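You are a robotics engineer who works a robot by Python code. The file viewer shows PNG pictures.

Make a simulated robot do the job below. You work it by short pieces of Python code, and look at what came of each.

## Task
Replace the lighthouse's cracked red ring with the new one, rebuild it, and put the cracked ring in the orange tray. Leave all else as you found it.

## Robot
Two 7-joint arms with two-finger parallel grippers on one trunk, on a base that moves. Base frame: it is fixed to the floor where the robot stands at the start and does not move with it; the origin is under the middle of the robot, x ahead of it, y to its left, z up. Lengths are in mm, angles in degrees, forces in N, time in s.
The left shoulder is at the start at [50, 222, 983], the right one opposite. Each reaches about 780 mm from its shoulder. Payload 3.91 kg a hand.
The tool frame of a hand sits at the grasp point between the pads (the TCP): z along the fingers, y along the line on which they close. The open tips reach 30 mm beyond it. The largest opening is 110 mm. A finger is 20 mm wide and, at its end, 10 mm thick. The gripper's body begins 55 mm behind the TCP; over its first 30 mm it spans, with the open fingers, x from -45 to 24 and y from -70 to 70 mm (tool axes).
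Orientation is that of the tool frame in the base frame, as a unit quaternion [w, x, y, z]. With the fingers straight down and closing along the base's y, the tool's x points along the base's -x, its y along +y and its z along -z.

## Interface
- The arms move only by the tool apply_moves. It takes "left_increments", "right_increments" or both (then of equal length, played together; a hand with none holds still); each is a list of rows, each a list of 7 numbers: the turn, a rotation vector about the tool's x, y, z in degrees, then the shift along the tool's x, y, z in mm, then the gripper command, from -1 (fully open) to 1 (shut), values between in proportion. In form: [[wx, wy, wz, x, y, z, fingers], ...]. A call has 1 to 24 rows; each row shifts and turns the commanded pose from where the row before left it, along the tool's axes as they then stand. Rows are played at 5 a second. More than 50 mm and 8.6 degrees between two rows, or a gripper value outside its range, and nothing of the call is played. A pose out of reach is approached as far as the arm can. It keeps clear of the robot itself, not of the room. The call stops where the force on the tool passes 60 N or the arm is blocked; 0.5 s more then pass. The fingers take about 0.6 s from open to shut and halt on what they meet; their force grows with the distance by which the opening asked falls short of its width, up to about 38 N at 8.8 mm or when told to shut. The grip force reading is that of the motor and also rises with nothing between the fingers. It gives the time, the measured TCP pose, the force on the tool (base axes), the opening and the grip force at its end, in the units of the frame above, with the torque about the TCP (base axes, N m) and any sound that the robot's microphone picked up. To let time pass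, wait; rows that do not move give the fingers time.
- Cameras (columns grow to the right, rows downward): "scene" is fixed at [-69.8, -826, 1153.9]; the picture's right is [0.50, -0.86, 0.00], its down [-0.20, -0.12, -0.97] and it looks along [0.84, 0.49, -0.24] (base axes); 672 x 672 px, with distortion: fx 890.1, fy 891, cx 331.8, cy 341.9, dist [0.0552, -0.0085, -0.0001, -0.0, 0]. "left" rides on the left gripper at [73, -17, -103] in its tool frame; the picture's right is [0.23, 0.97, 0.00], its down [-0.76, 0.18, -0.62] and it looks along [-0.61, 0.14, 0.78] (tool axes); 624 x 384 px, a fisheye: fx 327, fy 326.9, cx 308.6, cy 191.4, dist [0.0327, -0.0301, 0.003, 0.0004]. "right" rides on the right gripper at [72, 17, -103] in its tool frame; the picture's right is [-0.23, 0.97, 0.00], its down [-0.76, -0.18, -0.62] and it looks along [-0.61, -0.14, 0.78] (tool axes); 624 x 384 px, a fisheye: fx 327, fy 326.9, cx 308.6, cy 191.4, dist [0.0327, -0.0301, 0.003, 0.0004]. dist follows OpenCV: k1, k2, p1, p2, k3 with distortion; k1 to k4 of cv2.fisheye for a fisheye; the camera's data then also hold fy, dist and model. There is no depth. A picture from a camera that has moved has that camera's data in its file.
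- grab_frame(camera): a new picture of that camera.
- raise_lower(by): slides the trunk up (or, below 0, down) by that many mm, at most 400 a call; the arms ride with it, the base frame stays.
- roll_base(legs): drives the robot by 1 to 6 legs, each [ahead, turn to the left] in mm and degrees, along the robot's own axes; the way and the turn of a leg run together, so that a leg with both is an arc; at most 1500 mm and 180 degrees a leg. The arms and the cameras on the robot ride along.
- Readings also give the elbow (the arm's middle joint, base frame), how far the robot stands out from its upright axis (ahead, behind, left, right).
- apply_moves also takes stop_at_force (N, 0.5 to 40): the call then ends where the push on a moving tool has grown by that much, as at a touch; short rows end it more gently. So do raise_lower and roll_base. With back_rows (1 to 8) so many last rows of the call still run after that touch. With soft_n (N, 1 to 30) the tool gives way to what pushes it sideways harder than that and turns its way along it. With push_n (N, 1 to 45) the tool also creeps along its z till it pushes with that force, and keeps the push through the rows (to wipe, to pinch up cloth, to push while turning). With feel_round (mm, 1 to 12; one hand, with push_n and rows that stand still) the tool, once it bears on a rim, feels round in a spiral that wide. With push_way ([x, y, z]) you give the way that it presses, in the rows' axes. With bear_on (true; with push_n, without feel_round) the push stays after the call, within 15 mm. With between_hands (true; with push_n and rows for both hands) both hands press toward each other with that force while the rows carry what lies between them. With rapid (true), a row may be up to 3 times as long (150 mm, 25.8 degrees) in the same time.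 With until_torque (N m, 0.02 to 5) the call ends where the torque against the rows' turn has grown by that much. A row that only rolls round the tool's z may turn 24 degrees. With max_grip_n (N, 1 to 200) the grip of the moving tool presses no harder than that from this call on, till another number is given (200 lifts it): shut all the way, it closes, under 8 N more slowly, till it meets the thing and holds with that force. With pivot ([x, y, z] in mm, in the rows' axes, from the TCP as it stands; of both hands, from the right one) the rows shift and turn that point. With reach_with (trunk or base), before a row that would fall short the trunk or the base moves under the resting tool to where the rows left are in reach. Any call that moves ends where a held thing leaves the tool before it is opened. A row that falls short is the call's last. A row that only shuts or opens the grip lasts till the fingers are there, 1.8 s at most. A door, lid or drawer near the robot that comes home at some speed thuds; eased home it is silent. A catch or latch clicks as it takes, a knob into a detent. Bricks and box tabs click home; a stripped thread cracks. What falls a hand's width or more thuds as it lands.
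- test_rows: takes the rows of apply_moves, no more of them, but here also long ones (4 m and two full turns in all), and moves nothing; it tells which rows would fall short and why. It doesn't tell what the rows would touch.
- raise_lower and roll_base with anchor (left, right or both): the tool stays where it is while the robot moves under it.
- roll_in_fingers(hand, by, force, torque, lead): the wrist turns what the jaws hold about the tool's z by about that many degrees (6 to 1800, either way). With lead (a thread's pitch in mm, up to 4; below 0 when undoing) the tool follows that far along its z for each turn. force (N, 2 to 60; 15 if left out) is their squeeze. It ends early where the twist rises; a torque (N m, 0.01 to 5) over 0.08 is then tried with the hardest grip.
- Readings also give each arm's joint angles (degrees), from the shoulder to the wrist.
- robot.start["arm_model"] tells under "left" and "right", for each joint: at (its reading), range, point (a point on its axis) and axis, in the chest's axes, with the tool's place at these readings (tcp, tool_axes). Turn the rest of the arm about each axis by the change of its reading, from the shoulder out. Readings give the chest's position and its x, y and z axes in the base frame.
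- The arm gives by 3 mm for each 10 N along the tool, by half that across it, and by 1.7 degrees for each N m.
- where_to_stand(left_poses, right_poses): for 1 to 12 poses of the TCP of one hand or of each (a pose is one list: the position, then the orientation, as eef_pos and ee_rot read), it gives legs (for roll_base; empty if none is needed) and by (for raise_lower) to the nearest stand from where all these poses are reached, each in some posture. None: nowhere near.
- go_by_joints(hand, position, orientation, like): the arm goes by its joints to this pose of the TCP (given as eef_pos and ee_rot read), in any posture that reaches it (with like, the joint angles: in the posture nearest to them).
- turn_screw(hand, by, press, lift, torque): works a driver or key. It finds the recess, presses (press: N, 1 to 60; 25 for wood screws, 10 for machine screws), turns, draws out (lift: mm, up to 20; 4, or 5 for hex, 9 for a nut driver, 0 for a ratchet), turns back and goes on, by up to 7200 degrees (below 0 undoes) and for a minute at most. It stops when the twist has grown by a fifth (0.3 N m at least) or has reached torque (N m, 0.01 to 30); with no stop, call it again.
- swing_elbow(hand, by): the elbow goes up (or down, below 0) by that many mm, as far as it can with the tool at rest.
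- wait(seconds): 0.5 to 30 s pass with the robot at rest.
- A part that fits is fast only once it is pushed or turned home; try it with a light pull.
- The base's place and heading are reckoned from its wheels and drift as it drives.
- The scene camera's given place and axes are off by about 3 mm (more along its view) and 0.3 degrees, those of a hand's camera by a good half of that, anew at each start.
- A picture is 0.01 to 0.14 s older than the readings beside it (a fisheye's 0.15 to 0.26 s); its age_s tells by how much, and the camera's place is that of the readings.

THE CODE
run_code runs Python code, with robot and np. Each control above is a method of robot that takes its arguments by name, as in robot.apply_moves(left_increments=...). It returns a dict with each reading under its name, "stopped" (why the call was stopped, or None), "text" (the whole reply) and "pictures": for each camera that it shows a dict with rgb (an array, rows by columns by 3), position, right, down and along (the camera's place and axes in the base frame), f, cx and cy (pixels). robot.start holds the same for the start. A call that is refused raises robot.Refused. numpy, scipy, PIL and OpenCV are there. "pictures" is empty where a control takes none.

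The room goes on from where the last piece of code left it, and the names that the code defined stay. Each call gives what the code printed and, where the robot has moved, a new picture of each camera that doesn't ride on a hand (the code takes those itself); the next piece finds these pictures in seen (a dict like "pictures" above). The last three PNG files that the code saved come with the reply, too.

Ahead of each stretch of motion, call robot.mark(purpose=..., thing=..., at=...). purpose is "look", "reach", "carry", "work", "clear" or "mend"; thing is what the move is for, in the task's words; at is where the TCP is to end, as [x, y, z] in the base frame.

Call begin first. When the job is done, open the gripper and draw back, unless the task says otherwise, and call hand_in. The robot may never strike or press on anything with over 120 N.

Request:
begin()

```text
The code runs in /workdir/runs/start0.
t: 0.0
left_eef_pos: [379.7, 137.0, 1010.5]
left_ee_rot: [0.0, 0.0, 1.0, 0.0]
left_force: [0.7, -0.4, 0.1]
left_moment: [-0.02, 0.01, -0.02]
left_grip_width: 110.2
left_gripper_force: 0.0
left_joint angles: [111.3, 35.7, -74.3, 100.7, -65.9, 113.2, -107.5]
left_elbow: [284.7, 380.8, 1078.7]
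right_eef_pos: [309.8, -143.1, 1036.6]
right_ee_rot: [0.0, 0.001, 1.0, 0.0]
right_force: [-0.9, -0.4, 0.8]
right_moment: [-0.01, -0.02, -0.01]
right_grip_width: 110.1
right_gripper_force: 0.1
right_joint angles: [115.5, 39.1, -68.6, 110.9, -54.9, 115.2, -96.3]
right_elbow: [265.5, -392.6, 1093.2]
trunk travel left (down, up): [-225.0, 257.0]
robot x, y, heading: [-0.3, 0.5, -0.2]
stands out: [425.0, 293.0, 447.0, 463.0]
chest position: [-1.2, 0.1, 982.9]
chest axes: [[1.0, 0.0, 0.0], [0.0, 1.0, 0.0], [0.0, 0.0, 1.0]]
at 0 s; pictures: scene
```

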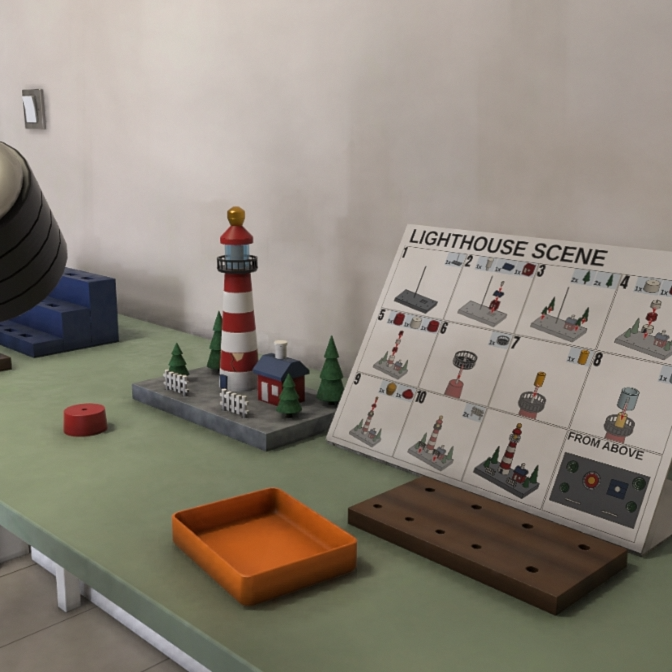

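```python
from PIL import Image
import cv2, json
print(robot.start.keys())
print(robot.start['text'] if 'text' in robot.start else '')
P={}
for c in ['scene','left','right']:
    r=robot.grab_frame(camera=c)
    p=r['pictures'][c]; P[c]=p
    print(c,{k:v for k,v in p.items() if k!='rgb'})
    Image.fromarray(p['rgb']).save(f'{c}0.png')
print(robot.start['arm_model'])
Image.fromarray(P['scene']['rgb'][210:570,320:672]).resize((1408,1440),Image.LANCZOS).save('card.png')
```

```text
dict_keys(['stopped', 'text', 't', 'left_eef_pos', 'left_ee_rot', 'left_force', 'left_moment', 'left_grip_width', 'left_gripper_force', 'left_joint angles', 'left_elbow', 'right_eef_pos', 'right_ee_rot', 'right_force', 'right_moment', 'right_grip_width', 'right_gripper_force', 'right_joint angles', 'right_elbow', 'trunk travel left (down, up)', 'robot x, y, heading', 'stands out', 'chest position', 'chest axes', 'pictures', 'arm_model'])
t: 0.0
left_eef_pos: [379.7, 137.0, 1010.5]
left_ee_rot: [0.0, 0.0, 1.0, 0.0]
left_force: [0.7, -0.4, 0.1]
left_moment: [-0.02, 0.01, -0.02]
left_grip_width: 110.2
left_gripper_force: 0.0
left_joint angles: [111.3, 35.7, -74.3, 100.7, -65.9, 113.2, -107.5]
left_elbow: [284.7, 380.8, 1078.7]
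right_eef_pos: [309.8, -143.1, 1036.6]
right_ee_rot: [0.0, 0.001, 1.0, 0.0]
right_force: [-0.9, -0.4, 0.8]
right_moment: [-0.01, -0.02, -0.01]
right_grip_width: 110.1
right_gripper_force: 0.1
right_joint angles: [115.5, 39.1, -68.6, 110.9, -54.9, 115.2, -96.3]
right_elbow: [265.5, -392.6, 1093.2]
trunk travel left (down, up): [-225.0, 257.0]
robot x, y, heading: [-0.3, 0.5, -0.2]
stands out: [425.0, 293.0, 447.0, 463.0]
chest position: [-1.2, 0.1, 982.9]
chest axes: [[1.0, 0.0, 0.0], [0.0, 1.0, 0.0], [0.0, 0.0, 1.0]]
scene {'position': array([ -69.8, -826. , 1153.9]), 'right': array([ 0.5034, -0.864 ,  0.    ]), 'down': array([-0.205 , -0.1194, -0.9715]), 'along': array([ 0.8394,  0.489 , -0.2372]), 'f': 890.1, 'cx': 331.8, 'cy': 341.9, 'fy': 891.0, 'dist': array([ 0.0552, -0.0085, -0.0001, -0.    ,  0.    ]), 'model': 'radial', 'age_s': 0.039}
left {'position': array([ 306.5,  120.8, 1114. ]), 'right': array([-2.276e-01,  9.738e-01, -9.000e-04]), 'down': array([0.7615, 0.1785, 0.6231]), 'along': array([ 0.6069,  0.1411, -0.7821]), 'f': 327.0, 'cx': 308.6, 'cy': 191.4, 'fy': 326.9, 'dist': array([ 0.0327, -0.0301,  0.003 ,  0.0004]), 'model': 'fisheye', 'age_s': 0.198}
right {'position': array([ 238.6, -125.7, 1139.2]), 'right': array([ 2.256e-01,  9.743e-01, -8.000e-04]), 'down': array([ 0.7625, -0.176 ,  0.6226]), 'along': array([ 0.6064, -0.1411, -0.7825]), 'f': 327.0, 'cx': 308.6, 'cy': 191.4, 'fy': 326.9, 'dist': array([ 0.0327, -0.0301,  0.003 ,  0.0004]), 'model': 'fisheye', 'age_s': 0.171}
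{'left': {'at': [111.31, 35.72, -74.27, 100.71, -65.93, 113.18, -107.48], 'range': [[-66.0, 170.0], [-23.0, 147.0], [-147.0, 147.0], [2.0, 144.0], [-164.0, 164.0], [-115.0, 115.0], [-172.0, 172.0]], 'point': [[50.0, 157.8, 0.0], [50.0, 222.2, 0.0], [117.5, 274.4, 26.3], [283.6, 380.4, 97.0], [325.6, 308.2, 140.8], [379.8, 136.6, 217.9], [379.8, 136.5, 162.9]], 'axis': [[0.0, -1.0, 0.0], [-0.3635, 0.0, 0.9316], [-0.7563, -0.5839, -0.2951], [0.4973, -0.2201, -0.8392], [-0.277, 0.8763, -0.3941], [0.9535, 0.3015, 0.0], [-0.0002, 0.0005, 1.0]], 'slides': [False, False, False, False, False, False, False], 'tcp': [379.9, 136.5, 27.9], 'tool_axes': [[-1.0, -0.0012, -0.0002], [-0.0012, 1.0, -0.0005], [0.0002, -0.0005, -1.0]]}, 'right': {'at': [115.53, 39.1, -68.59, 110.86, -54.94, 115.16, -96.27], 'range': [[-66.0, 170.0], [-23.0, 147.0], [-147.0, 147.0], [2.0, 144.0], [-164.0, 164.0], [-115.0, 115.0], [-172.0, 172.0]], 'point': [[50.0, -157.8, 0.0], [50.0, -222.2, 0.0], [112.5, -278.5, 29.9], [265.9, -395.5, 111.2], [290.7, -319.2, 160.8], [310.0, -143.0, 244.1], [310.0, -143.0, 189.1]], 'axis': [[0.0, -1.0, 0.0], [0.431, 0.0, -0.9023], [0.7003, -0.6306, 0.3345], [-0.609, -0.2834, 0.7408], [0.0986, 0.8997, 0.4252], [-0.994, 0.109, 0.0], [0.0, 0.0001, -1.0]], 'slides': [False, False, False, False, False, False, False], 'tcp': [310.0, -143.0, 54.1], 'tool_axes': [[-1.0, -0.0001, 0.0], [-0.0001, 1.0, 0.0001], [0.0, 0.0001, -1.0]]}}
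at 0 s; pictures: left0.png, right0.png, card.png
```

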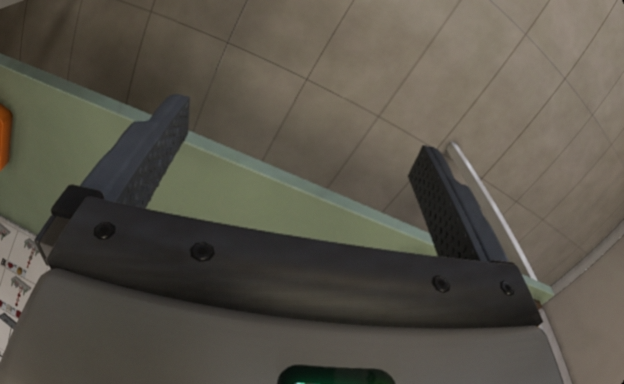

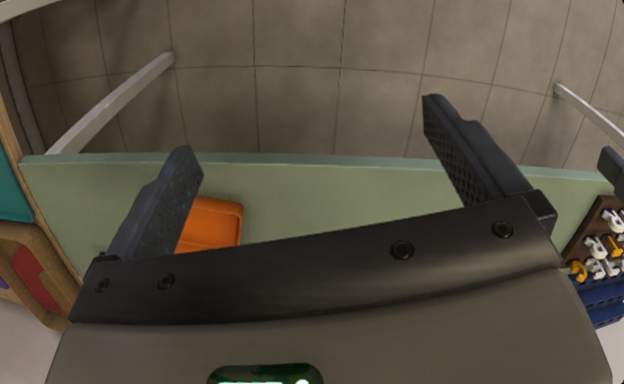

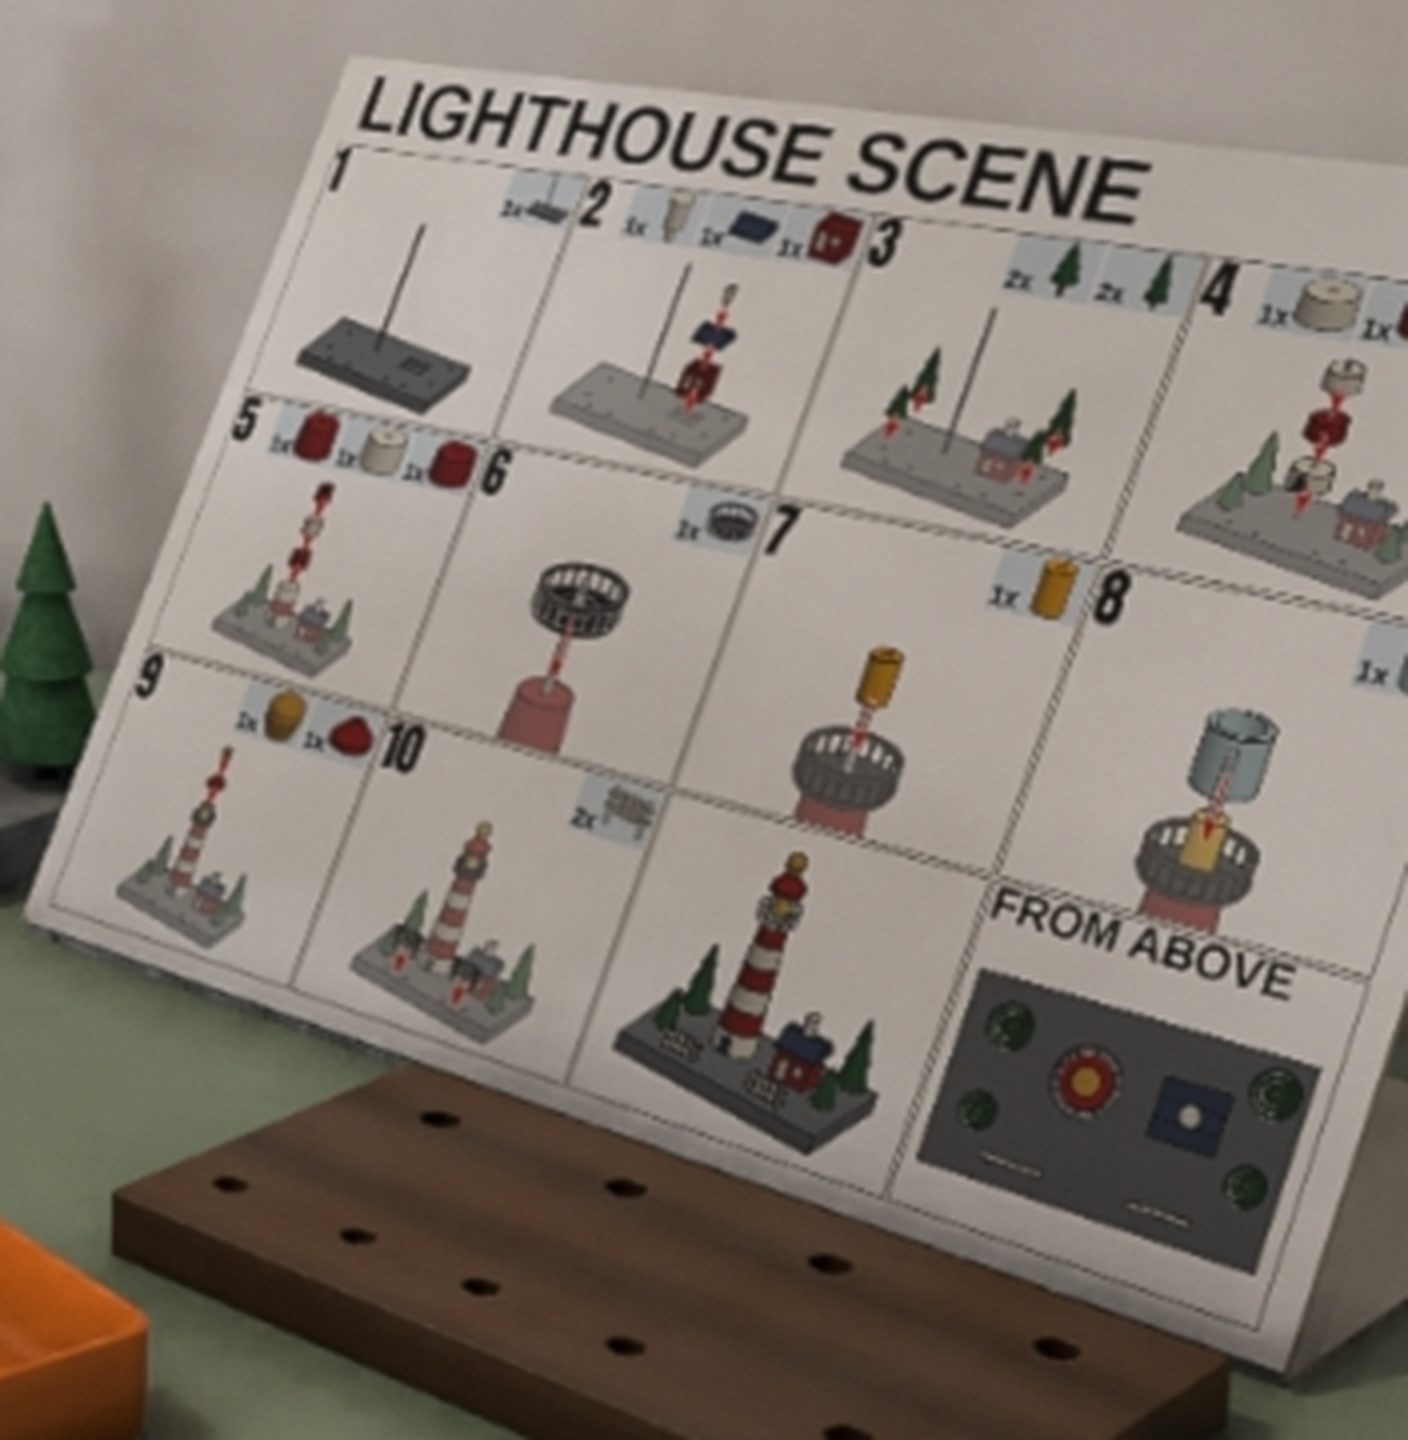

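```python
def avg(cam,n=8):
    a=[]
    for i in range(n):
        p=robot.grab_frame(camera=cam)['pictures'][cam]; a.append(p['rgb'].astype(float))
    p=dict(p); p['rgb']=np.mean(a,0).round().astype(np.uint8); return p
S0=avg('scene',10)
def crop(p,x0,y0,x1,y1,s,name,grid=0,gam=1.0):
    im=p['rgb'][y0:y1,x0:x1]
    im=(255*(im/255.)**gam).astype(np.uint8)
    im=cv2.resize(im,None,fx=s,fy=s,interpolation=cv2.INTER_CUBIC)
    if grid:
        for x in range((x0//grid+1)*grid,x1,grid):
            X=int((x-x0+.5)*s); cv2.line(im,(X,0),(X,10),(255,255,0),1); cv2.putText(im,str(x),(X-12,22),0,0.4,(255,255,0),1)
        for y in range((y0//grid+1)*grid,y1,grid):
            Y=int((y-y0+.5)*s); cv2.line(im,(0,Y),(10,Y),(255,255,0),1); cv2.putText(im,str(y),(12,Y+4),0,0.4,(255,255,0),1)
    Image.fromarray(im).save(name); return im
crop(S0,195,195,285,315,10,'a.png',10,0.8)
crop(S0,195,295,285,415,10,'b.png',10,0.8)
crop(S0,40,290,360,460,4,'c.png',20,0.8)
```

```text
at 0 s; pictures: a.png, b.png, c.png
```

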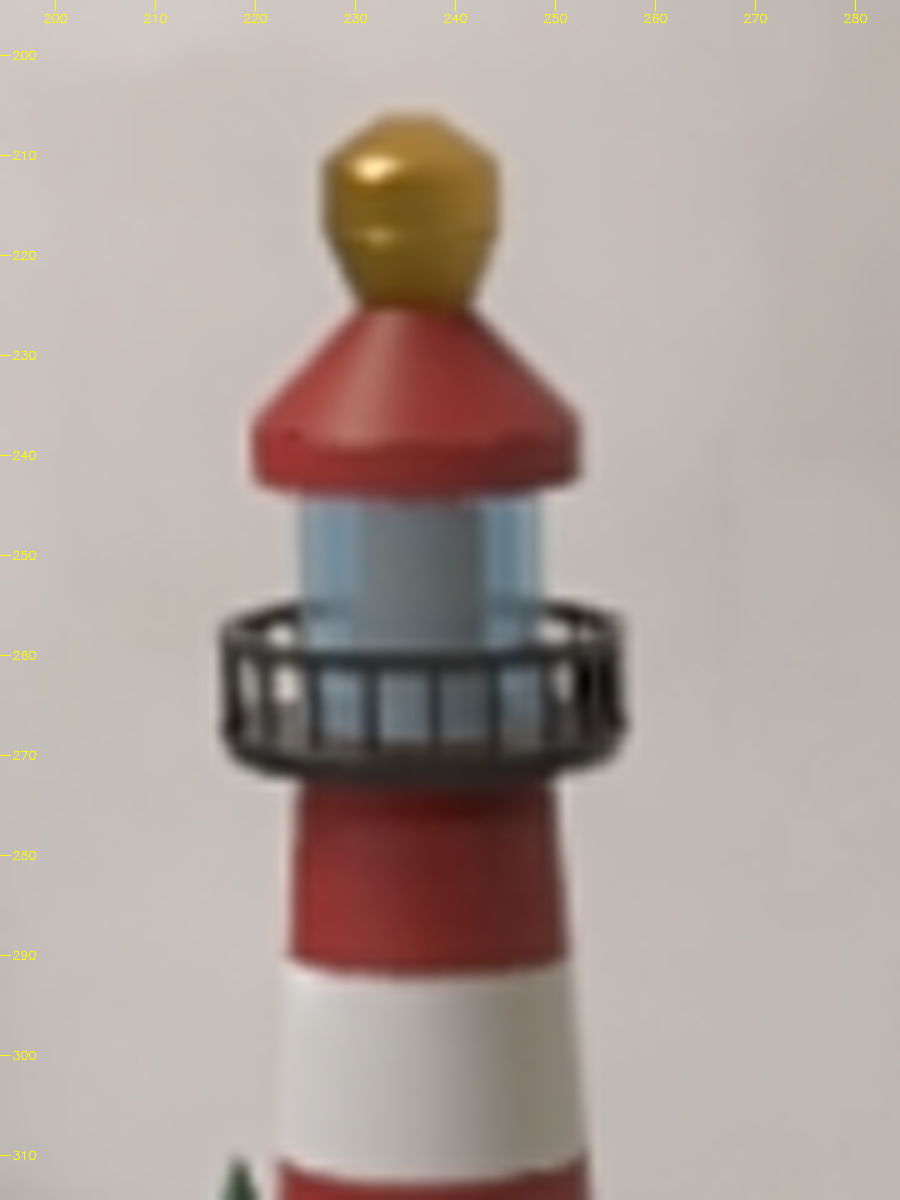

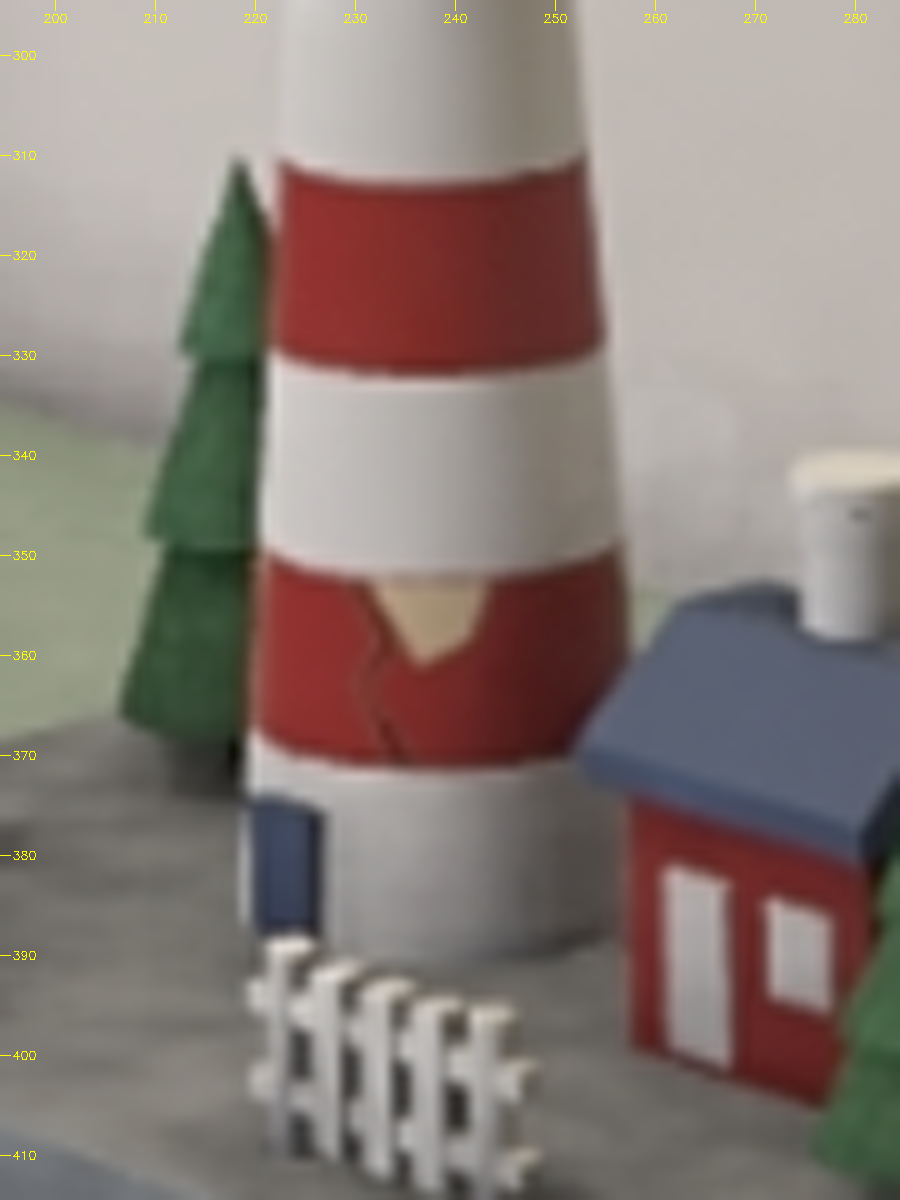

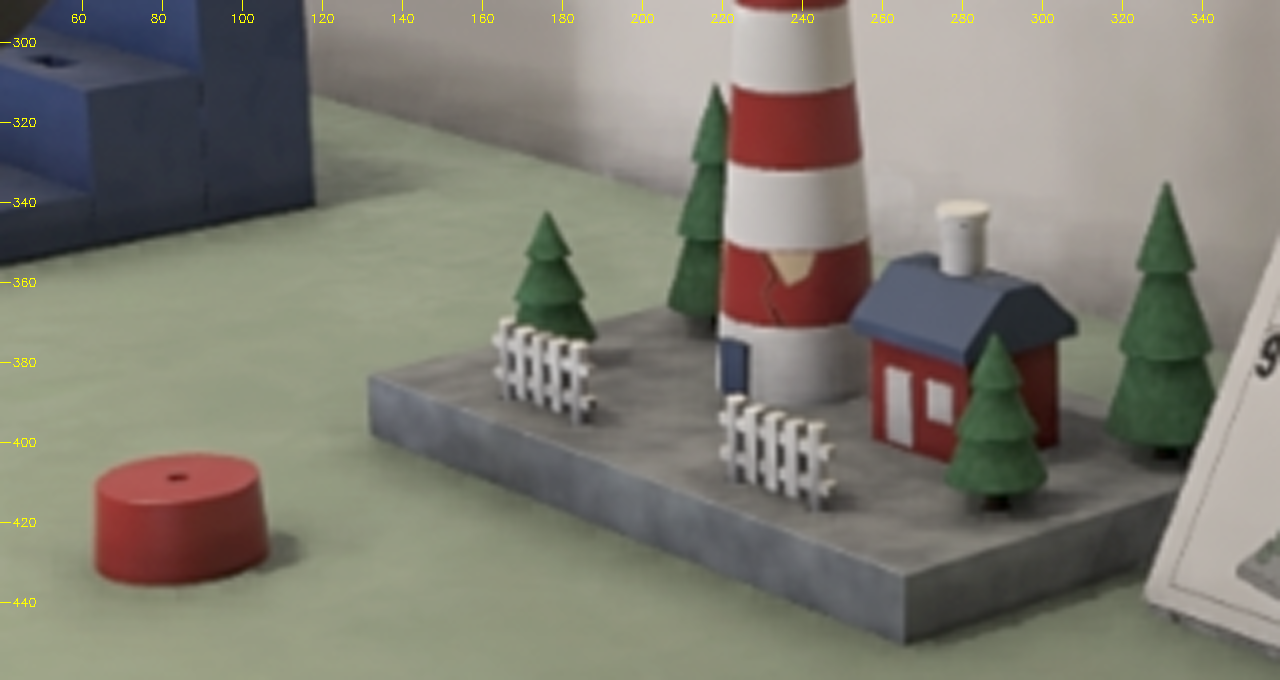

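```python
from scipy.spatial.transform import Rotation as Rot
from scipy.optimize import least_squares
def camR(p):
    R=np.array([p['right'],p['down'],p['along']],float)
    u,s,vt=np.linalg.svd(R); return u@vt
def K(p): return np.array([[p['f'],0,p['cx']],[0,p['fy'],p['cy']],[0,0,1.]])
def ray(p,uv):
    uv=np.array(uv,float).reshape(-1,1,2)
    if p['model']=='fisheye': n=cv2.fisheye.undistortPoints(uv,K(p),np.array(p['dist'],float))
    else: n=cv2.undistortPoints(uv,K(p),np.array(p['dist'],float))
    n=n.reshape(-1,2); d=np.c_[n,np.ones(len(n))]@camR(p); d/=np.linalg.norm(d,axis=1)[:,None]
    return d if len(d)>1 else d[0]
def proj(p,X):
    X=np.array(X,float).reshape(-1,3); c=(X-p['position'])@camR(p).T
    if p['model']=='fisheye':
        r=np.hypot(c[:,0],c[:,1]); th=np.arctan2(r,c[:,2]); k=p['dist']
        td=th*(1+k[0]*th**2+k[1]*th**4+k[2]*th**6+k[3]*th**8)
        s=td/np.maximum(r,1e-9); o=np.c_[p['f']*c[:,0]*s+p['cx'],p['fy']*c[:,1]*s+p['cy']]
    else:
        o=cv2.projectPoints(c,np.zeros(3),np.zeros(3),K(p),np.array(p['dist'],float))[0].reshape(-1,2)
    return o if len(o)>1 else o[0]
def onz(p,uv,z):
    d=ray(p,uv); 
    if d.ndim==1: return p['position']+d*(z-p['position'][2])/d[2]
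    return p['position']+d*((z-p['position'][2])/d[:,2])[:,None]
def tri(obs):
    A=np.zeros((3,3));b=np.zeros(3)
    for p,uv in obs:
        d=ray(p,uv); M=np.eye(3)-np.outer(d,d); A+=M; b+=M@p['position']
    X=np.linalg.solve(A,b)
    return X,[np.round(proj(p,X)-uv,1) for p,uv in obs]
np.set_printoptions(precision=1,suppress=True)
R0=avg('right',8);L0=avg('left',8)
crop(R0,150,130,290,270,8,'a.png',10,0.8)
crop(S0,150,470,380,620,5,'b.png',10,0.8)
crop(R0,500,130,624,340,6,'c.png',10,0.7)
```

```text
at 0 s; pictures: a.png, b.png, c.png
```

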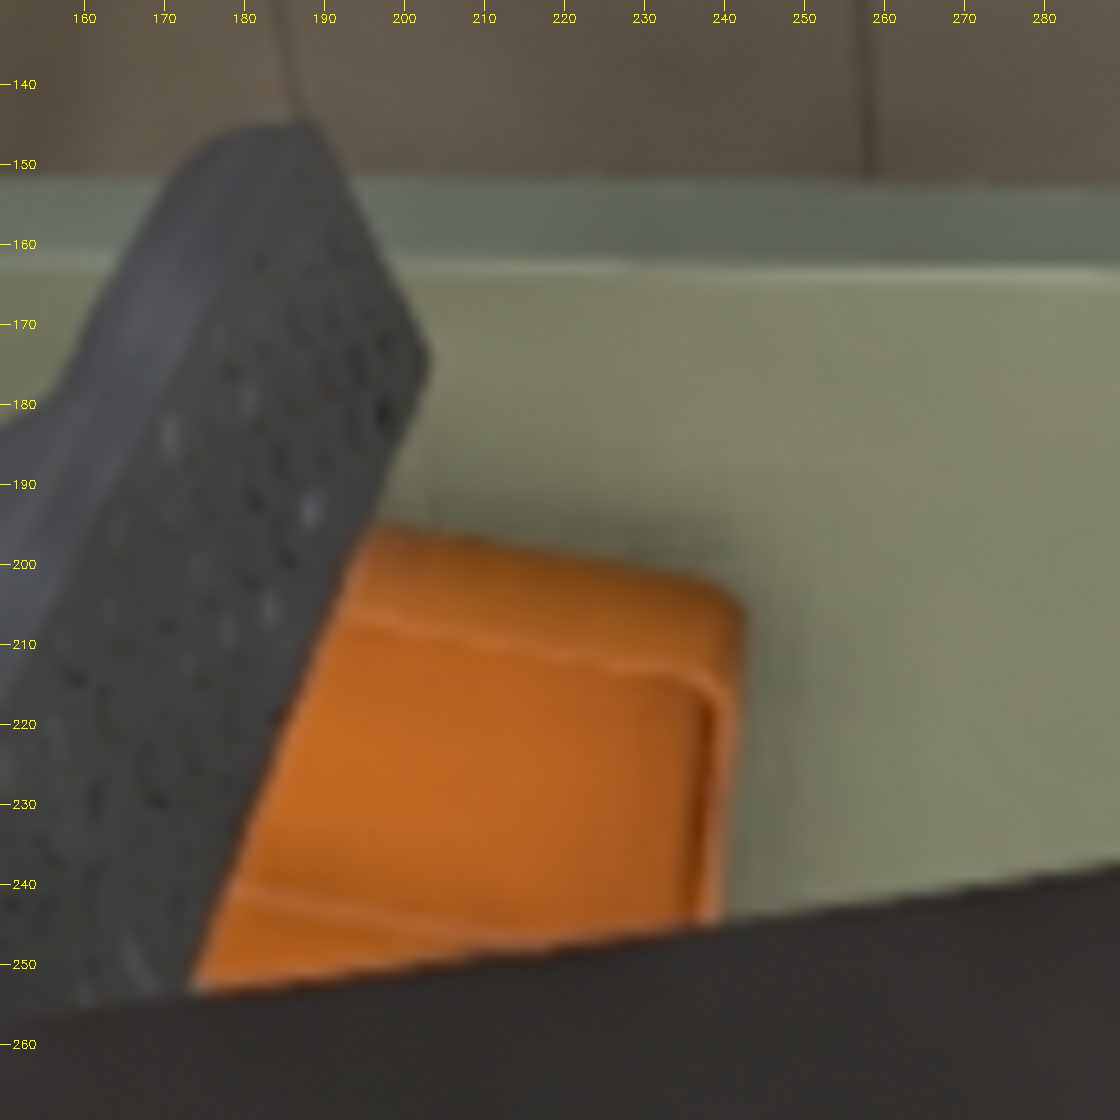

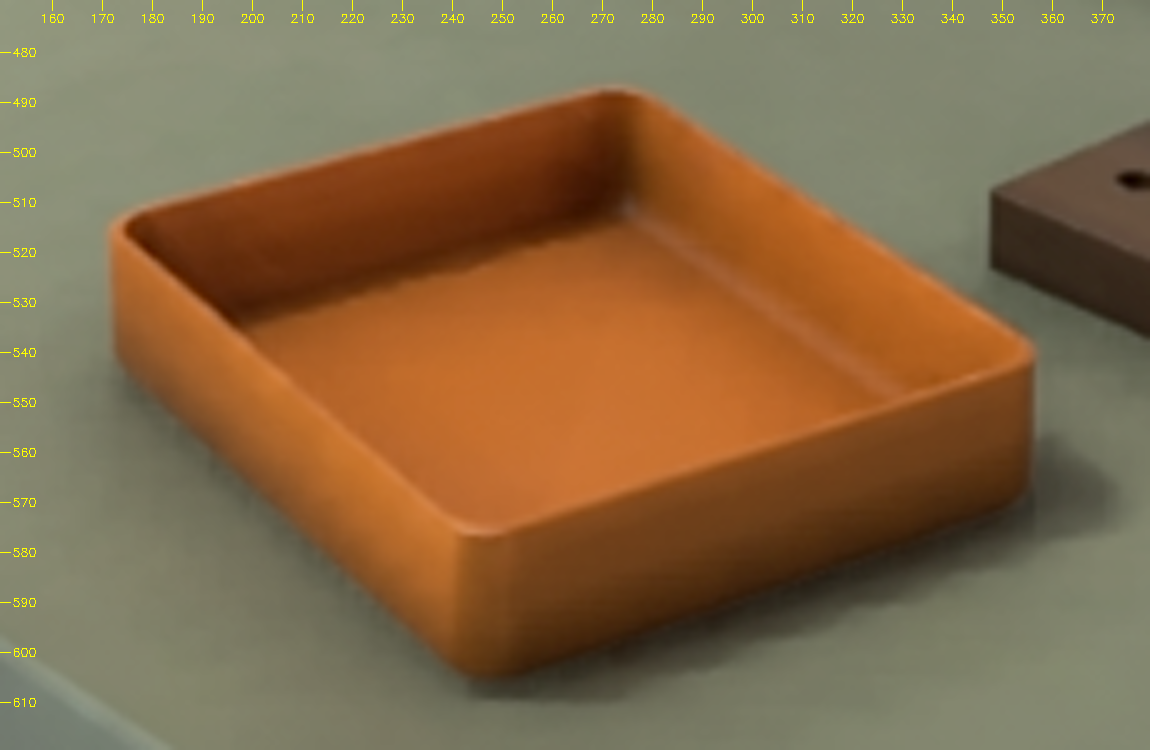

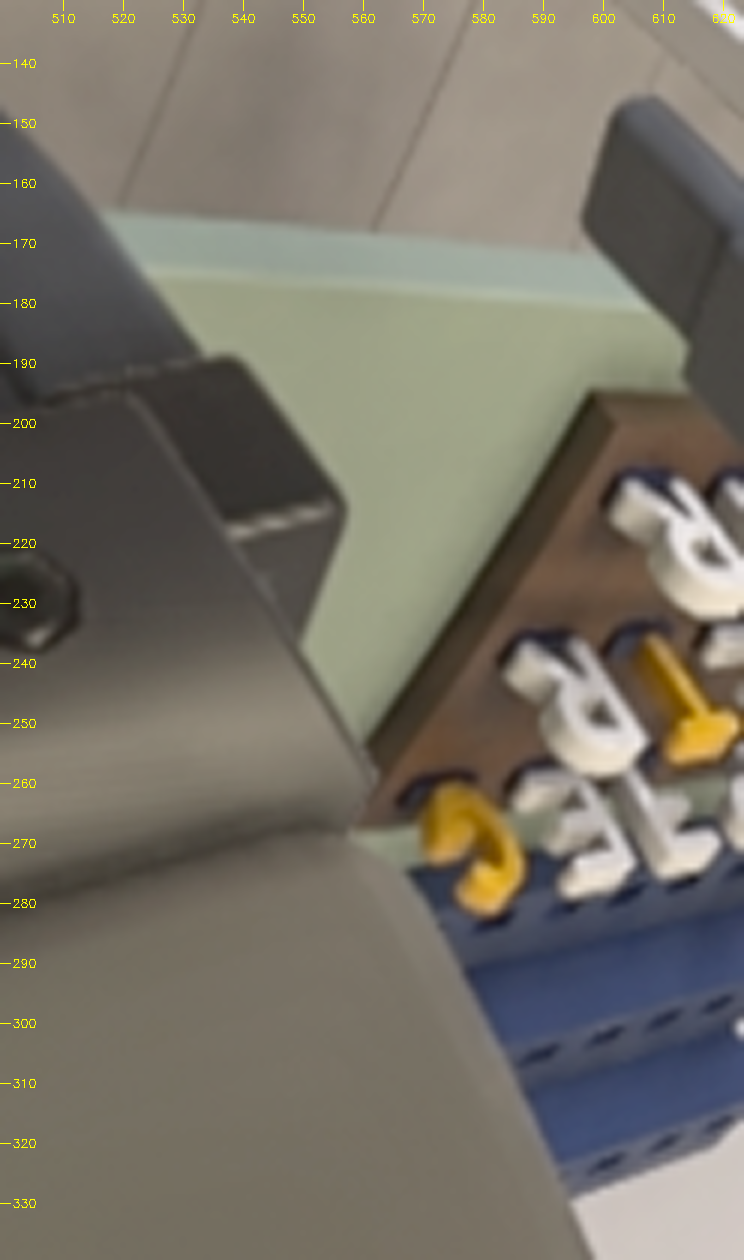

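```python
print(tri([(S0,(172.5,514.5)),(R0,(238.5,215.5))]))
print(tri([(S0,(174,541)),(R0,(240.5,203.5))]))
for z in [740,750,760,770]:
    print(z)
    print(' edge scene',onz(S0,[(150,597),(183,619),(0,501),(260,670)],z))
    print(' edge right',onz(R0,[(210,163),(280,164),(530,175),(30,163)],z))
```

```text
(array([ 530.8, -299.7,  792.4]), [array([-1.4,  1.8]), array([-0.2,  1.4])])
(array([ 530.1, -300.8,  765.8]), [array([-1.4,  1.8]), array([-0.2,  1.3])])
740
 edge scene [[ 477.4 -317.9  740. ]
 [ 463.6 -367.2  740. ]
 [ 554.5  -29.7  740. ]
 [ 436.3 -466.4  740. ]]
 edge right [[ 461.5 -329.7  740. ]
 [ 488.4 -227.   740. ]
 [ 599.3  187.7  740. ]
 [ 362.  -696.9  740. ]]
750
 edge scene [[ 464.2 -330.2  750. ]
 [ 450.7 -378.3  750. ]
 [ 539.4  -49.   750. ]
 [ 424.  -475.1  750. ]]
 edge right [[ 455.9 -324.5  750. ]
 [ 482.1 -224.5  750. ]
 [ 590.3  179.8  750. ]
 [ 358.9 -682.6  750. ]]
760
 edge scene [[ 451.  -342.5  760. ]
 [ 437.8 -389.4  760. ]
 [ 524.3  -68.2  760. ]
 [ 411.8 -483.8  760. ]]
 edge right [[ 450.4 -319.4  760. ]
 [ 475.9 -221.9  760. ]
 [ 581.2  172.   760. ]
 [ 355.9 -668.3  760. ]]
770
 edge scene [[ 437.7 -354.8  770. ]
 [ 424.9 -400.5  770. ]
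 [ 509.3  -87.5  770. ]
 [ 399.6 -492.5  770. ]]
 edge right [[ 444.8 -314.3  770. ]
 [ 469.6 -219.4  770. ]
 [ 572.2  164.1  770. ]
 [ 352.8 -654.   770. ]]
at 0 s; pictures: none, as the robot has not moved
```

```python
zt=765
print('base corners bottom',onz(S0,[(132,398),(265.5,450)],zt))
for z in [783,785,787]:
    print(z,'top',onz(S0,[(132,383.5),(265.5,433)],z))
print('new ring bottom front',onz(S0,(85,435),zt), 'centre bottom',onz(S0,(85,428.5),zt))
print('tray',onz(S0,[(172,514),(273,487),(357,540),(244,577)],792))
print('board',onz(S0,[(348,523),(557,614),(626,566)],zt))
print('card',onz(S0,[(326,440),(642,553)],zt+5))
print('blue',onz(S0,[(118,341),(35,356)],zt))
zb=785
fb=onz(S0,(239,390),zb);print('tower front',fb)
d=ray(S0,(239,383)); h=d[:2]/np.linalg.norm(d[:2])
dist=np.linalg.norm(fb-S0['position']); print(dist, dist/890)
C=fb[:2]+h*26; print(C)
def zat(uv,xy,p=S0):
    d=ray(p,uv); t=np.linalg.norm(np.array(xy)-p['position'][:2])/np.linalg.norm(d[:2]); return p['position']+d*t
for n,(l,r,v) in dict(bot=(218.5,259.5,384),w1=(219.5,258,366),r2=(220.5,256.7,348),w3=(221.5,255,328.5),r4=(222.3,253,309.5),w5=(223.3,251.5,289.5),r6=(224.5,250,272),gal0=(216.7,257.2,268),gal1=(216.5,257,257),glass=(224.5,248.5,250),roof0=(219.8,252.6,241.7),roof1=(219.8,252.6,237),roof2=(230.5,242,224.5),fin1=(226.7,244.4,217),fin2=(226.7,244.4,211),top=(232,239,206)).items():
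    a=zat((l,v),C);b=zat((r,v),C);print(n,'z',round((a[2]+b[2])/2,1),'dia',round(np.linalg.norm(a-b),1),(a+b)/2)
print('trees',onz(S0,[(177,378),(217,372),(331,403),(288.5,416)],zb))
print('house',onz(S0,[(257.5,399),(281,406),(304,400.5)],zb))
print('fence',onz(S0,[(165,389),(185,395),(222,410),(244,416.5)],zb))
```

```text
base corners bottom [[ 861.2   54.2  765. ]
 [ 781.6 -235.6  765. ]]
783 top [[ 872.    62.9  783. ]
 [ 791.1 -229.5  783. ]]
785 top [[ 866.9   58.1  785. ]
 [ 786.5 -232.7  785. ]]
787 top [[ 861.8   53.3  787. ]
 [ 781.9 -235.9  787. ]]
new ring bottom front [711.   -3.9 765. ] centre bottom [729.4  14.7 765. ]
tray [[ 535.9 -296.5  792. ]
 [ 638.  -343.7  792. ]
 [ 576.4 -475.7  792. ]
 [ 471.1 -427.3  792. ]]
board [[ 652.9 -423.8  765. ]
 [ 591.4 -653.3  765. ]
 [ 703.5 -683.   765. ]]
card [[ 837.8 -288.8  770. ]
 [ 726.5 -691.8  770. ]]
blue [[1113.9  319.8  765. ]
 [ 961.1  365.4  765. ]]
tower front [918.5 -96.6 785. ]
1282.4789933504064 1.4409876329779847
[939.4 -81.2]
bot z 786.4 dia 59.4 [939.3 -81.7 786.4]
w1 z 813.5 dia 55.5 [939.5 -81.9 813.5]
r2 z 840.4 dia 51.9 [939.8 -82.2 840.4]
w3 z 869.2 dia 47.8 [940.  -82.3 869.2]
r4 z 897.0 dia 43.6 [939.9 -82.2 897. ]
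w5 z 926.0 dia 39.8 [940.1 -82.5 926. ]
r6 z 951.0 dia 35.8 [940.4 -82.8 951. ]
gal0 z 956.7 dia 56.8 [940.1 -82.7 956.7]
gal1 z 972.3 dia 56.6 [940.2 -82.8 972.3]
glass z 982.2 dia 33.5 [940.3 -82.6 982.2]
roof0 z 993.8 dia 45.7 [940.2 -82.6 993.8]
roof1 z 1000.4 dia 45.6 [ 940.3  -82.7 1000.4]
roof2 z 1017.8 dia 15.9 [ 940.7  -83.  1017.8]
fin1 z 1028.2 dia 24.5 [ 940.3  -82.5 1028.2]
fin2 z 1036.5 dia 24.4 [ 940.4  -82.7 1036.5]
top z 1043.3 dia 9.6 [ 940.5  -82.7 1043.3]
trees [[ 922.4   20.1  785. ]
 [ 979.   -11.2  785. ]
 [ 931.8 -241.2  785. ]
 [ 855.9 -221.4  785. ]]
house [[ 896.4 -144.1  785. ]
 [ 886.4 -189.6  785. ]
 [ 922.9 -203.4  785. ]]
fence [[ 869.4   -2.   785. ]
 [ 860.9  -45.5  785. ]
 [ 832.6 -131.3  785. ]
 [ 825.2 -172.5  785. ]]
at 0 s; pictures: none, as the robot has not moved
```

```python
AM=robot.start['arm_model']
def fk(hand,q):
    m=AM[hand]; R=np.eye(3); t=np.zeros(3); pts=[]
    for i in range(7):
        a=np.array(m['axis'][i],float);a/=np.linalg.norm(a);p=np.array(m['point'][i],float)
        pts.append(R@p+t)
        Ri=Rot.from_rotvec(a*np.radians(q[i]-m['at'][i])).as_matrix()
        t=R@(p-Ri@p)+t; R=R@Ri
    return R@np.array(m['tcp'])+t, R@np.array(m['tool_axes']).T, pts
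def ori(az,tilt,up=True):
    a=np.radians(az);t=np.radians(tilt)
    z=np.array([np.cos(a)*np.cos(t),np.sin(a)*np.cos(t),-np.sin(t)])
    x=np.array([np.cos(a)*np.sin(t),np.sin(a)*np.sin(t),np.cos(t)])
    if not up:x=-x
    return np.c_[x,np.cross(z,x),z]
def quat(R):
    q=Rot.from_matrix(R).as_quat(); return [q[3],q[0],q[1],q[2]]
def mat(q): return Rot.from_quat([q[1],q[2],q[3],q[0]]).as_matrix()
def ik(hand,p,R,q0,w=0.02):
    rg=np.array(AM[hand]['range']); q0=np.clip(q0,rg[:,0]+.5,rg[:,1]-.5)
    def f(q):
        pp,RR,_=fk(hand,q)
        return np.r_[pp-p,Rot.from_matrix(RR@R.T).as_rotvec()*300,w*(q-q0)]
    s=least_squares(f,q0,bounds=(rg[:,0],rg[:,1])); return s.x,np.linalg.norm(s.fun[:6])
# table frame (u,v): chest at (cu,cv,cz)
for cu,cv,cz in [(270,36,1000),(270,110,1000),(300,80,1050)]:
    print('stand',cu,cv,cz)
    for hand,n,p,az,t in [('left','w3',(916,159,858),0,15),('left','up',(916,159,1070),0,15),('right','fin',(915,155,1042),20,45),('right','cr',(910,159,842),0,35),('right','crup',(910,159,1065),0,35),('right','new',(684,203,795),25,35),('right','tray',(620,-229,800),0,35)]:
        q0=np.array([60,30,-40,80,-40,30,60.])
        q,e=ik(hand,np.array(p)-[cu,cv,cz],ori(az,t),q0)
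        pts=fk(hand,q)[2]
        print(hand,n,q,round(e,1),'elbow',pts[3]+[cu,cv,cz],'sw',round(np.linalg.norm(pts[5]-pts[1])))
src=np.float32([[981,968],[1321,1068],[1256,1275],[916,1159]])/4+np.float32([320,210])-0.375
H=cv2.getPerspectiveTransform(src,np.float32([[0,0],[900,0],[900,540],[0,540]]))
Image.fromarray(cv2.warpPerspective((255*(S0['rgb']/255.)**0.6).astype(np.uint8),H,(900,540),flags=cv2.INTER_CUBIC)).save('a.png')
```

```text
stand 270 36 1000
left w3 [ 115.2   12.1 -147.    92.3 -164.    53.3  137.4] 1.3 elbow [ 592.6  310.  1109.7] sw 435
left up [  94.1   29.8  -73.2   90.5 -151.3   69.7   62.9] 0.0 elbow [ 586.6  389.7 1025.2] sw 441
right fin [111.1 -18.8 -92.   23.9 -92.7  63.5  26.5] 0.1 elbow [ 577.2  -71.4 1098.4] sw 581
right cr [  91.9  -17.6 -107.7   44.6 -131.5   59.4   82.3] 0.0 elbow [ 598.1  -78.1 1003. ] sw 557
right crup [ 112.   -23.   -90.6   27.2 -116.1   69.1   55.2] 2.4 elbow [ 567.   -51.5 1099.4] sw 579
right new [  77.7   -4.6  -98.7  100.7 -158.9   80.5   89.5] 0.0 elbow [ 607.7 -142.5  934.1] sw 404
right tray [ -18.6   46.7    1.4  144.  -164.    65.5   38.6] 42.6 elbow [ 274.1 -403.1  800.3] sw 219
stand 270 110 1000
left w3 [  99.7   13.5 -121.7   85.6 -164.    62.2  114.2] 0.1 elbow [ 611.   385.4 1039. ] sw 457
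left up [ 100.1   18.7  -81.4   83.7 -150.8   71.6   70.8] 0.0 elbow [ 603.4  408.7 1053.4] sw 463
right fin [110.7   0.8 -90.2  50.1 -97.8  64.7  33.9] 0.0 elbow [ 598.7  -96.4 1105.2] sw 548
right cr [  88.6   -0.   -98.    65.4 -143.    65.4   82.2] 0.0 elbow [617.5 -92.3 989.9] sw 514
right crup [ 115.4   -4.   -97.    53.6 -112.2   69.5   63.5] 0.0 elbow [ 588.1  -71.8 1124.6] sw 541
right new [  71.6   10.3  -94.1  115.1 -164.    82.7   83.5] 0.0 elbow [ 600.9 -145.6  905.1] sw 348
right tray [  99.4  108.5 -125.4  144.  -164.    41.    67.1] 11.6 elbow [ 243.7 -399.6  975.7] sw 219
stand 300 80 1050
left w3 [ 108.6    5.1 -146.4   92.9 -164.    62.7  141.3] 0.1 elbow [ 637.3  317.6 1128.9] sw 433
left up [  89.2   26.6  -75.9   98.1 -159.3   76.3   71.5] 0.0 elbow [ 624.9  418.1 1050.9] sw 414
right fin [ 107.2    1.9  -91.9   62.6 -105.5   63.6   47.1] 0.0 elbow [ 635.1 -132.3 1137.5] sw 521
right cr [  83.5   -4.3 -101.1   65.7 -148.6   67.3   89.4] 0.0 elbow [ 643.  -100.1 1012.8] sw 514
right crup [ 111.9   -4.6  -97.6   63.4 -118.7   72.3   74.8] 0.0 elbow [ 624.9  -98.6 1157.4] sw 519
right new [  79.1   -0.4 -111.   109.8 -164.    80.9  102.5] 0.0 elbow [ 640.8 -121.6  986.5] sw 370
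right tray [ 115.   121.5 -147.   144.  -164.    37.3   51.3] 33.0 elbow [ 224.6 -401.7  973. ] sw 219
at 0 s; pictures: a.png
```

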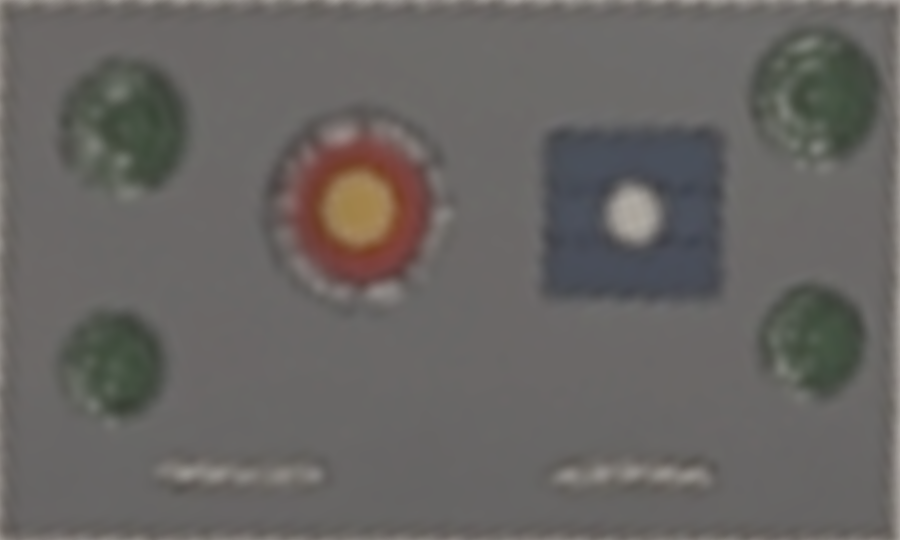

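```python
def ikm(hand,p,R,q0):
    rg=np.array(AM[hand]['range']); mid=rg.mean(1); hw=(rg[:,1]-rg[:,0])/2
    q0=np.clip(q0,rg[:,0]+.5,rg[:,1]-.5)
    def f(q):
        pp,RR,_=fk(hand,q)
        return np.r_[pp-p,Rot.from_matrix(RR@R.T).as_rotvec()*300,1.5*((q-mid)/hw)**3]
    s=least_squares(f,q0,bounds=(rg[:,0],rg[:,1]),max_nfev=60); return s.x,np.linalg.norm(s.fun[:6])
for cu,cv,cz in [(240,120,1050),(260,120,1100)]:
    print('stand',cu,cv,cz)
    for hand,n,p,az,t in [('left','w3',(910,159,860),0,20),('left','up',(910,159,1070),0,20),('left','park',(800,300,1070),0,20),('right','fin',(915,155,1042),15,35),('right','cr',(910,159,842),3,35),('right','crup',(910,159,1065),3,35),('right','new',(684,203,795),25,35),('right','tray',(620,-229,800),-15,35)]:
      for q0 in ([60,30,-40,80,-90,50,60.],[60,30,-40,80,60,-50,-90.]):
        q,e=ikm(hand,np.array(p)-[cu,cv,cz],ori(az,t),np.array(q0))
        pts=fk(hand,q)[2]
        print(hand,n,q.round(),round(e,1),'elbow',(pts[3]+[cu,cv,cz]).round(),'sw',round(np.linalg.norm(pts[5]-pts[1])))
```

```text
stand 240 120 1050
left w3 [  90.   11. -116.   73. -164.   56.  107.] 0.0 elbow [ 586.  379. 1041.] sw 494
left w3 [ 68.  14. -81.  73.   1. -59. -99.] 0.0 elbow [565. 394. 945.] sw 494
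left up [ 110.   14. -104.   76. -138.   60.   82.] 0.0 elbow [ 567.  396. 1145.] sw 485
left up [  99.   15.  -87.   76.   33.  -66. -108.] 0.0 elbow [ 579.  401. 1097.] sw 485
left park [ 105.   50.  -91.  116. -143.   70.   76.] 0.0 elbow [ 491.  556. 1104.] sw 345
left park [ 100.   49.  -85.  116.   36.  -72. -106.] 0.0 elbow [ 495.  555. 1089.] sw 345
right fin [ 104.    4.  -95.   58. -115.   54.   51.] 0.0 elbow [ 579. -105. 1123.] sw 532
right fin [ 101.    4.  -89.   58.   60.  -57. -131.] 0.0 elbow [ 583. -105. 1109.] sw 532
right cr [  87.   -2. -107.   55. -140.   51.   83.] 0.0 elbow [ 586.  -71. 1027.] sw 538
right cr [  76.   -1.  -86.   55.   25.  -57. -109.] 0.0 elbow [579. -76. 980.] sw 538
right crup [ 109.   -2.  -97.   52. -116.   63.   61.] 0.0 elbow [ 572.  -71. 1142.] sw 543
right crup [ 104.   -2.  -88.   52.   55.  -67. -122.] 0.0 elbow [ 578.  -72. 1122.] sw 543
right new [  82.    9. -111.  108. -164.   69.   99.] 0.0 elbow [ 583. -132. 1001.] sw 378
right new [  61.   13.  -91.  108.    8.  -74. -103.] 0.0 elbow [ 547. -151.  906.] sw 378
right tray [ -15.    2.   26.  138. -164.   71.   -5.] 15.5 elbow [ 233. -119.  758.] sw 246
right tray [ 14.  87. -52. 139.  -2. -63. -82.] 0.0 elbow [ 309. -399. 1025.] sw 244
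stand 260 120 1100
left w3 [  92.    5. -131.   74. -164.   56.  123.] 0.0 elbow [ 608.  355. 1098.] sw 492
left w3 [ 60.  14. -79.  74.  -8. -59. -97.] 0.0 elbow [567. 394. 958.] sw 492
left up [ 107.   16. -106.   84. -145.   63.   91.] 0.0 elbow [ 591.  408. 1177.] sw 461
left up [  93.   18.  -87.   84.   25.  -70. -102.] 0.0 elbow [ 599.  415. 1114.] sw 461
left park [  97.   52.  -91.  123. -152.   72.   82.] 0.0 elbow [ 507.  565. 1125.] sw 316
left park [  92.   52.  -85.  123.   27.  -74. -102.] 0.0 elbow [ 509.  564. 1108.] sw 316
right fin [ 101.    8.  -98.   69. -124.   53.   61.] 0.0 elbow [ 603. -124. 1154.] sw 506
right fin [  96.    8.  -90.   69.   51.  -57. -122.] 0.0 elbow [ 606. -126. 1132.] sw 506
right cr [  82.   -2. -110.   57. -147.   52.   90.] 0.0 elbow [ 603.  -73. 1053.] sw 533
right cr [  69.   -0.  -86.   57.   17.  -57. -105.] 0.0 elbow [589. -81. 995.] sw 533
right crup [ 106.    2. -100.   64. -123.   63.   72.] 0.0 elbow [ 598.  -92. 1177.] sw 517
right crup [  99.    2.  -89.   64.   48.  -69. -113.] 0.0 elbow [ 604.  -94. 1147.] sw 517
right new [  93.   -5. -134.  105. -164.   65.  127.] 0.1 elbow [ 606.  -61. 1104.] sw 387
right new [  48.   13.  -88.  105.   -3.  -72. -107.] 0.0 elbow [ 530. -151.  905.] sw 387
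right tray [ -11.  -23.   36.  134. -164.   63.  -32.] 1.6 elbow [272.   3. 824.] sw 264
right tray [  8.  83. -57. 134. -15. -63. -75.] 0.0 elbow [ 328. -396. 1051.] sw 264
at 0 s; pictures: none, as the robot has not moved
```

```python
chest=np.array([0,0,1053.])
ready={}
for hand,p,az,t in [('left',(500,100,970),0,20),('right',(520,-60,1150),15,45)]:
    q,e=ikm(hand,np.array(p)-chest,ori(az,t),np.array([80,30,-80,90,40,-60,-100.]))
    ready[hand]=(p,ori(az,t),q); print(hand,q,e,fk(hand,q)[2][3]+chest)
    q0=np.array(AM[hand]['at'])
    for s in np.linspace(0,1,9):
        pp,RR,pts=fk(hand,q0+(q-q0)*s); print('  ',pp+chest,RR[:,2].round(1))
def arcs(legs):
    x=y=h=0
    for L,a in legs:
        a=np.radians(a); c=L*np.sinc(a/2/np.pi); x+=c*np.cos(h+a/2); y+=c*np.sin(h+a/2); h+=a
    return x,y,np.degrees(h)
print(arcs([[137,30],[137,-45.3]]))
```

```text
left [ 88.9  37.5 -92.8 126.8  17.2 -88.6 -88.1] 0.008347812011964063 [ 298.3  387.5 1047.1]
   [ 379.9  136.5 1080.9] [ 0. -0. -1.]
   [ 360.6   51.6 1066.1] [-0.1 -0.4 -0.9]
   [ 342.7  -18.5 1083. ] [-0.2 -0.7 -0.7]
   [ 345.8  -64.1 1117.3] [-0.2 -0.9 -0.3]
   [ 378.2  -81.  1145.8] [ 0. -1.  0.]
   [ 431.5  -69.5 1146.5] [ 0.4 -0.9  0.2]
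   [ 484.2  -32.1 1109.6] [ 0.7 -0.7  0.1]
   [ 512.1   26.8 1043. ] [ 0.9 -0.4 -0.1]
   [500. 100. 970.] [ 0.9 -0.  -0.3]
right [ 121.    28.5  -85.8   93.4   83.1  -79.2 -126.5] 0.003642872663835237 [ 281.6 -346.6 1194.1]
   [ 310.  -143.  1107.1] [ 0.  0. -1.]
   [ 270.8  -57.4 1130.9] [-0.3  0.4 -0.9]
   [ 248.9   10.4 1197. ] [-0.4  0.7 -0.5]
   [ 269.7   52.  1279.2] [-0.4  0.9 -0.1]
   [ 336.2   65.8 1341.4] [-0.1  1.   0.3]
   [ 426.8   55.5 1354.5] [0.3 0.9 0.3]
   [ 505.6   27.1 1311.7] [0.7 0.7 0.1]
   [ 540.8  -13.2 1231.7] [ 0.8  0.5 -0.3]
   [ 520.  -60. 1150.] [ 0.7  0.2 -0.7]
(np.float64(263.1882363564571), np.float64(52.1280426215302), np.float64(-15.300000000000002))
at 0 s; pictures: none, as the robot has not moved
```

```python
def show(r,hands=('left','right')):
    print('t',r['t'],'stopped',r['stopped'])
    for h in hands:
        R=mat(r[h+'_ee_rot']); z=R[:,2]
        print(' ',h,np.array(r[h+'_eef_pos']),'az %.2f tilt %.2f roll %.2f'%(np.degrees(np.arctan2(z[1],z[0])),np.degrees(-np.arcsin(z[2])),np.degrees(np.arcsin(R[2,1]))),'F',r[h+'_force'],'M',r[h+'_moment'],'w',r[h+'_grip_width'],'gf',r[h+'_gripper_force'],'q',np.round(r[h+'_joint angles']),'el',np.round(r[h+'_elbow']))
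    print('  chest',r['chest position'],r['robot x, y, heading'])
    known=('t:','left_','right_','trunk travel','robot x','stands out','chest ')
    for l in r['text'].split('\n'):
        if not l.startswith(known): print('  >',l)
robot.mark(purpose='reach',thing="lighthouse's gold finial",at=[520,-60,1150])
r=robot.raise_lower(by=70); show(r)
p,R,q=ready['right']
try:
    r=robot.go_by_joints(hand='right',position=list(map(float,p)),orientation=list(map(float,quat(R))),like=list(map(float,q))); show(r)
except robot.Refused as e: print('refused',e)
```

```text
t 1.4 stopped None
  left [ 378.9  136.4 1081.1] az 0.00 tilt 90.00 roll 0.00 F [-0.2, 0.3, -1.7] M [0.0, 0.0, -0.02] w 110.2 gf 0.0 q [ 111.   36.  -74.  101.  -66.  113. -108.] el [ 285.  381. 1152.]
  right [ 308.9 -142.9 1107.4] az 0.00 tilt 90.00 roll 0.00 F [0.7, 0.0, -0.3] M [-0.05, -0.01, 0.01] w 110.1 gf 0.1 q [116.  39. -69. 111. -55. 115. -96.] el [ 266. -394. 1164.]
  chest [-0.5, -1.1, 1052.5] [-0.3, 0.5, -0.2]
t 6.4 stopped None
  left [ 379.8  136.  1081.2] az 0.00 tilt 90.00 roll 0.00 F [-0.2, 0.1, -0.3] M [0.03, 0.02, -0.01] w 110.2 gf 0.0 q [ 112.   36.  -74.  101.  -66.  113. -108.] el [ 282.  379. 1155.]
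  right [ 520.6  -59.7 1150.1] az 14.87 tilt 44.95 roll 0.13 F [0.3, 0.1, -0.2] M [-0.01, 0.0, -0.01] w 110.1 gf 0.1 q [ 119.   28.  -83.   93.   82.  -81. -127.] el [ 285. -345. 1183.]
  chest [0.7, -0.8, 1053.0] [-0.3, 0.5, -0.2]
at 6 s; pictures: scene
```

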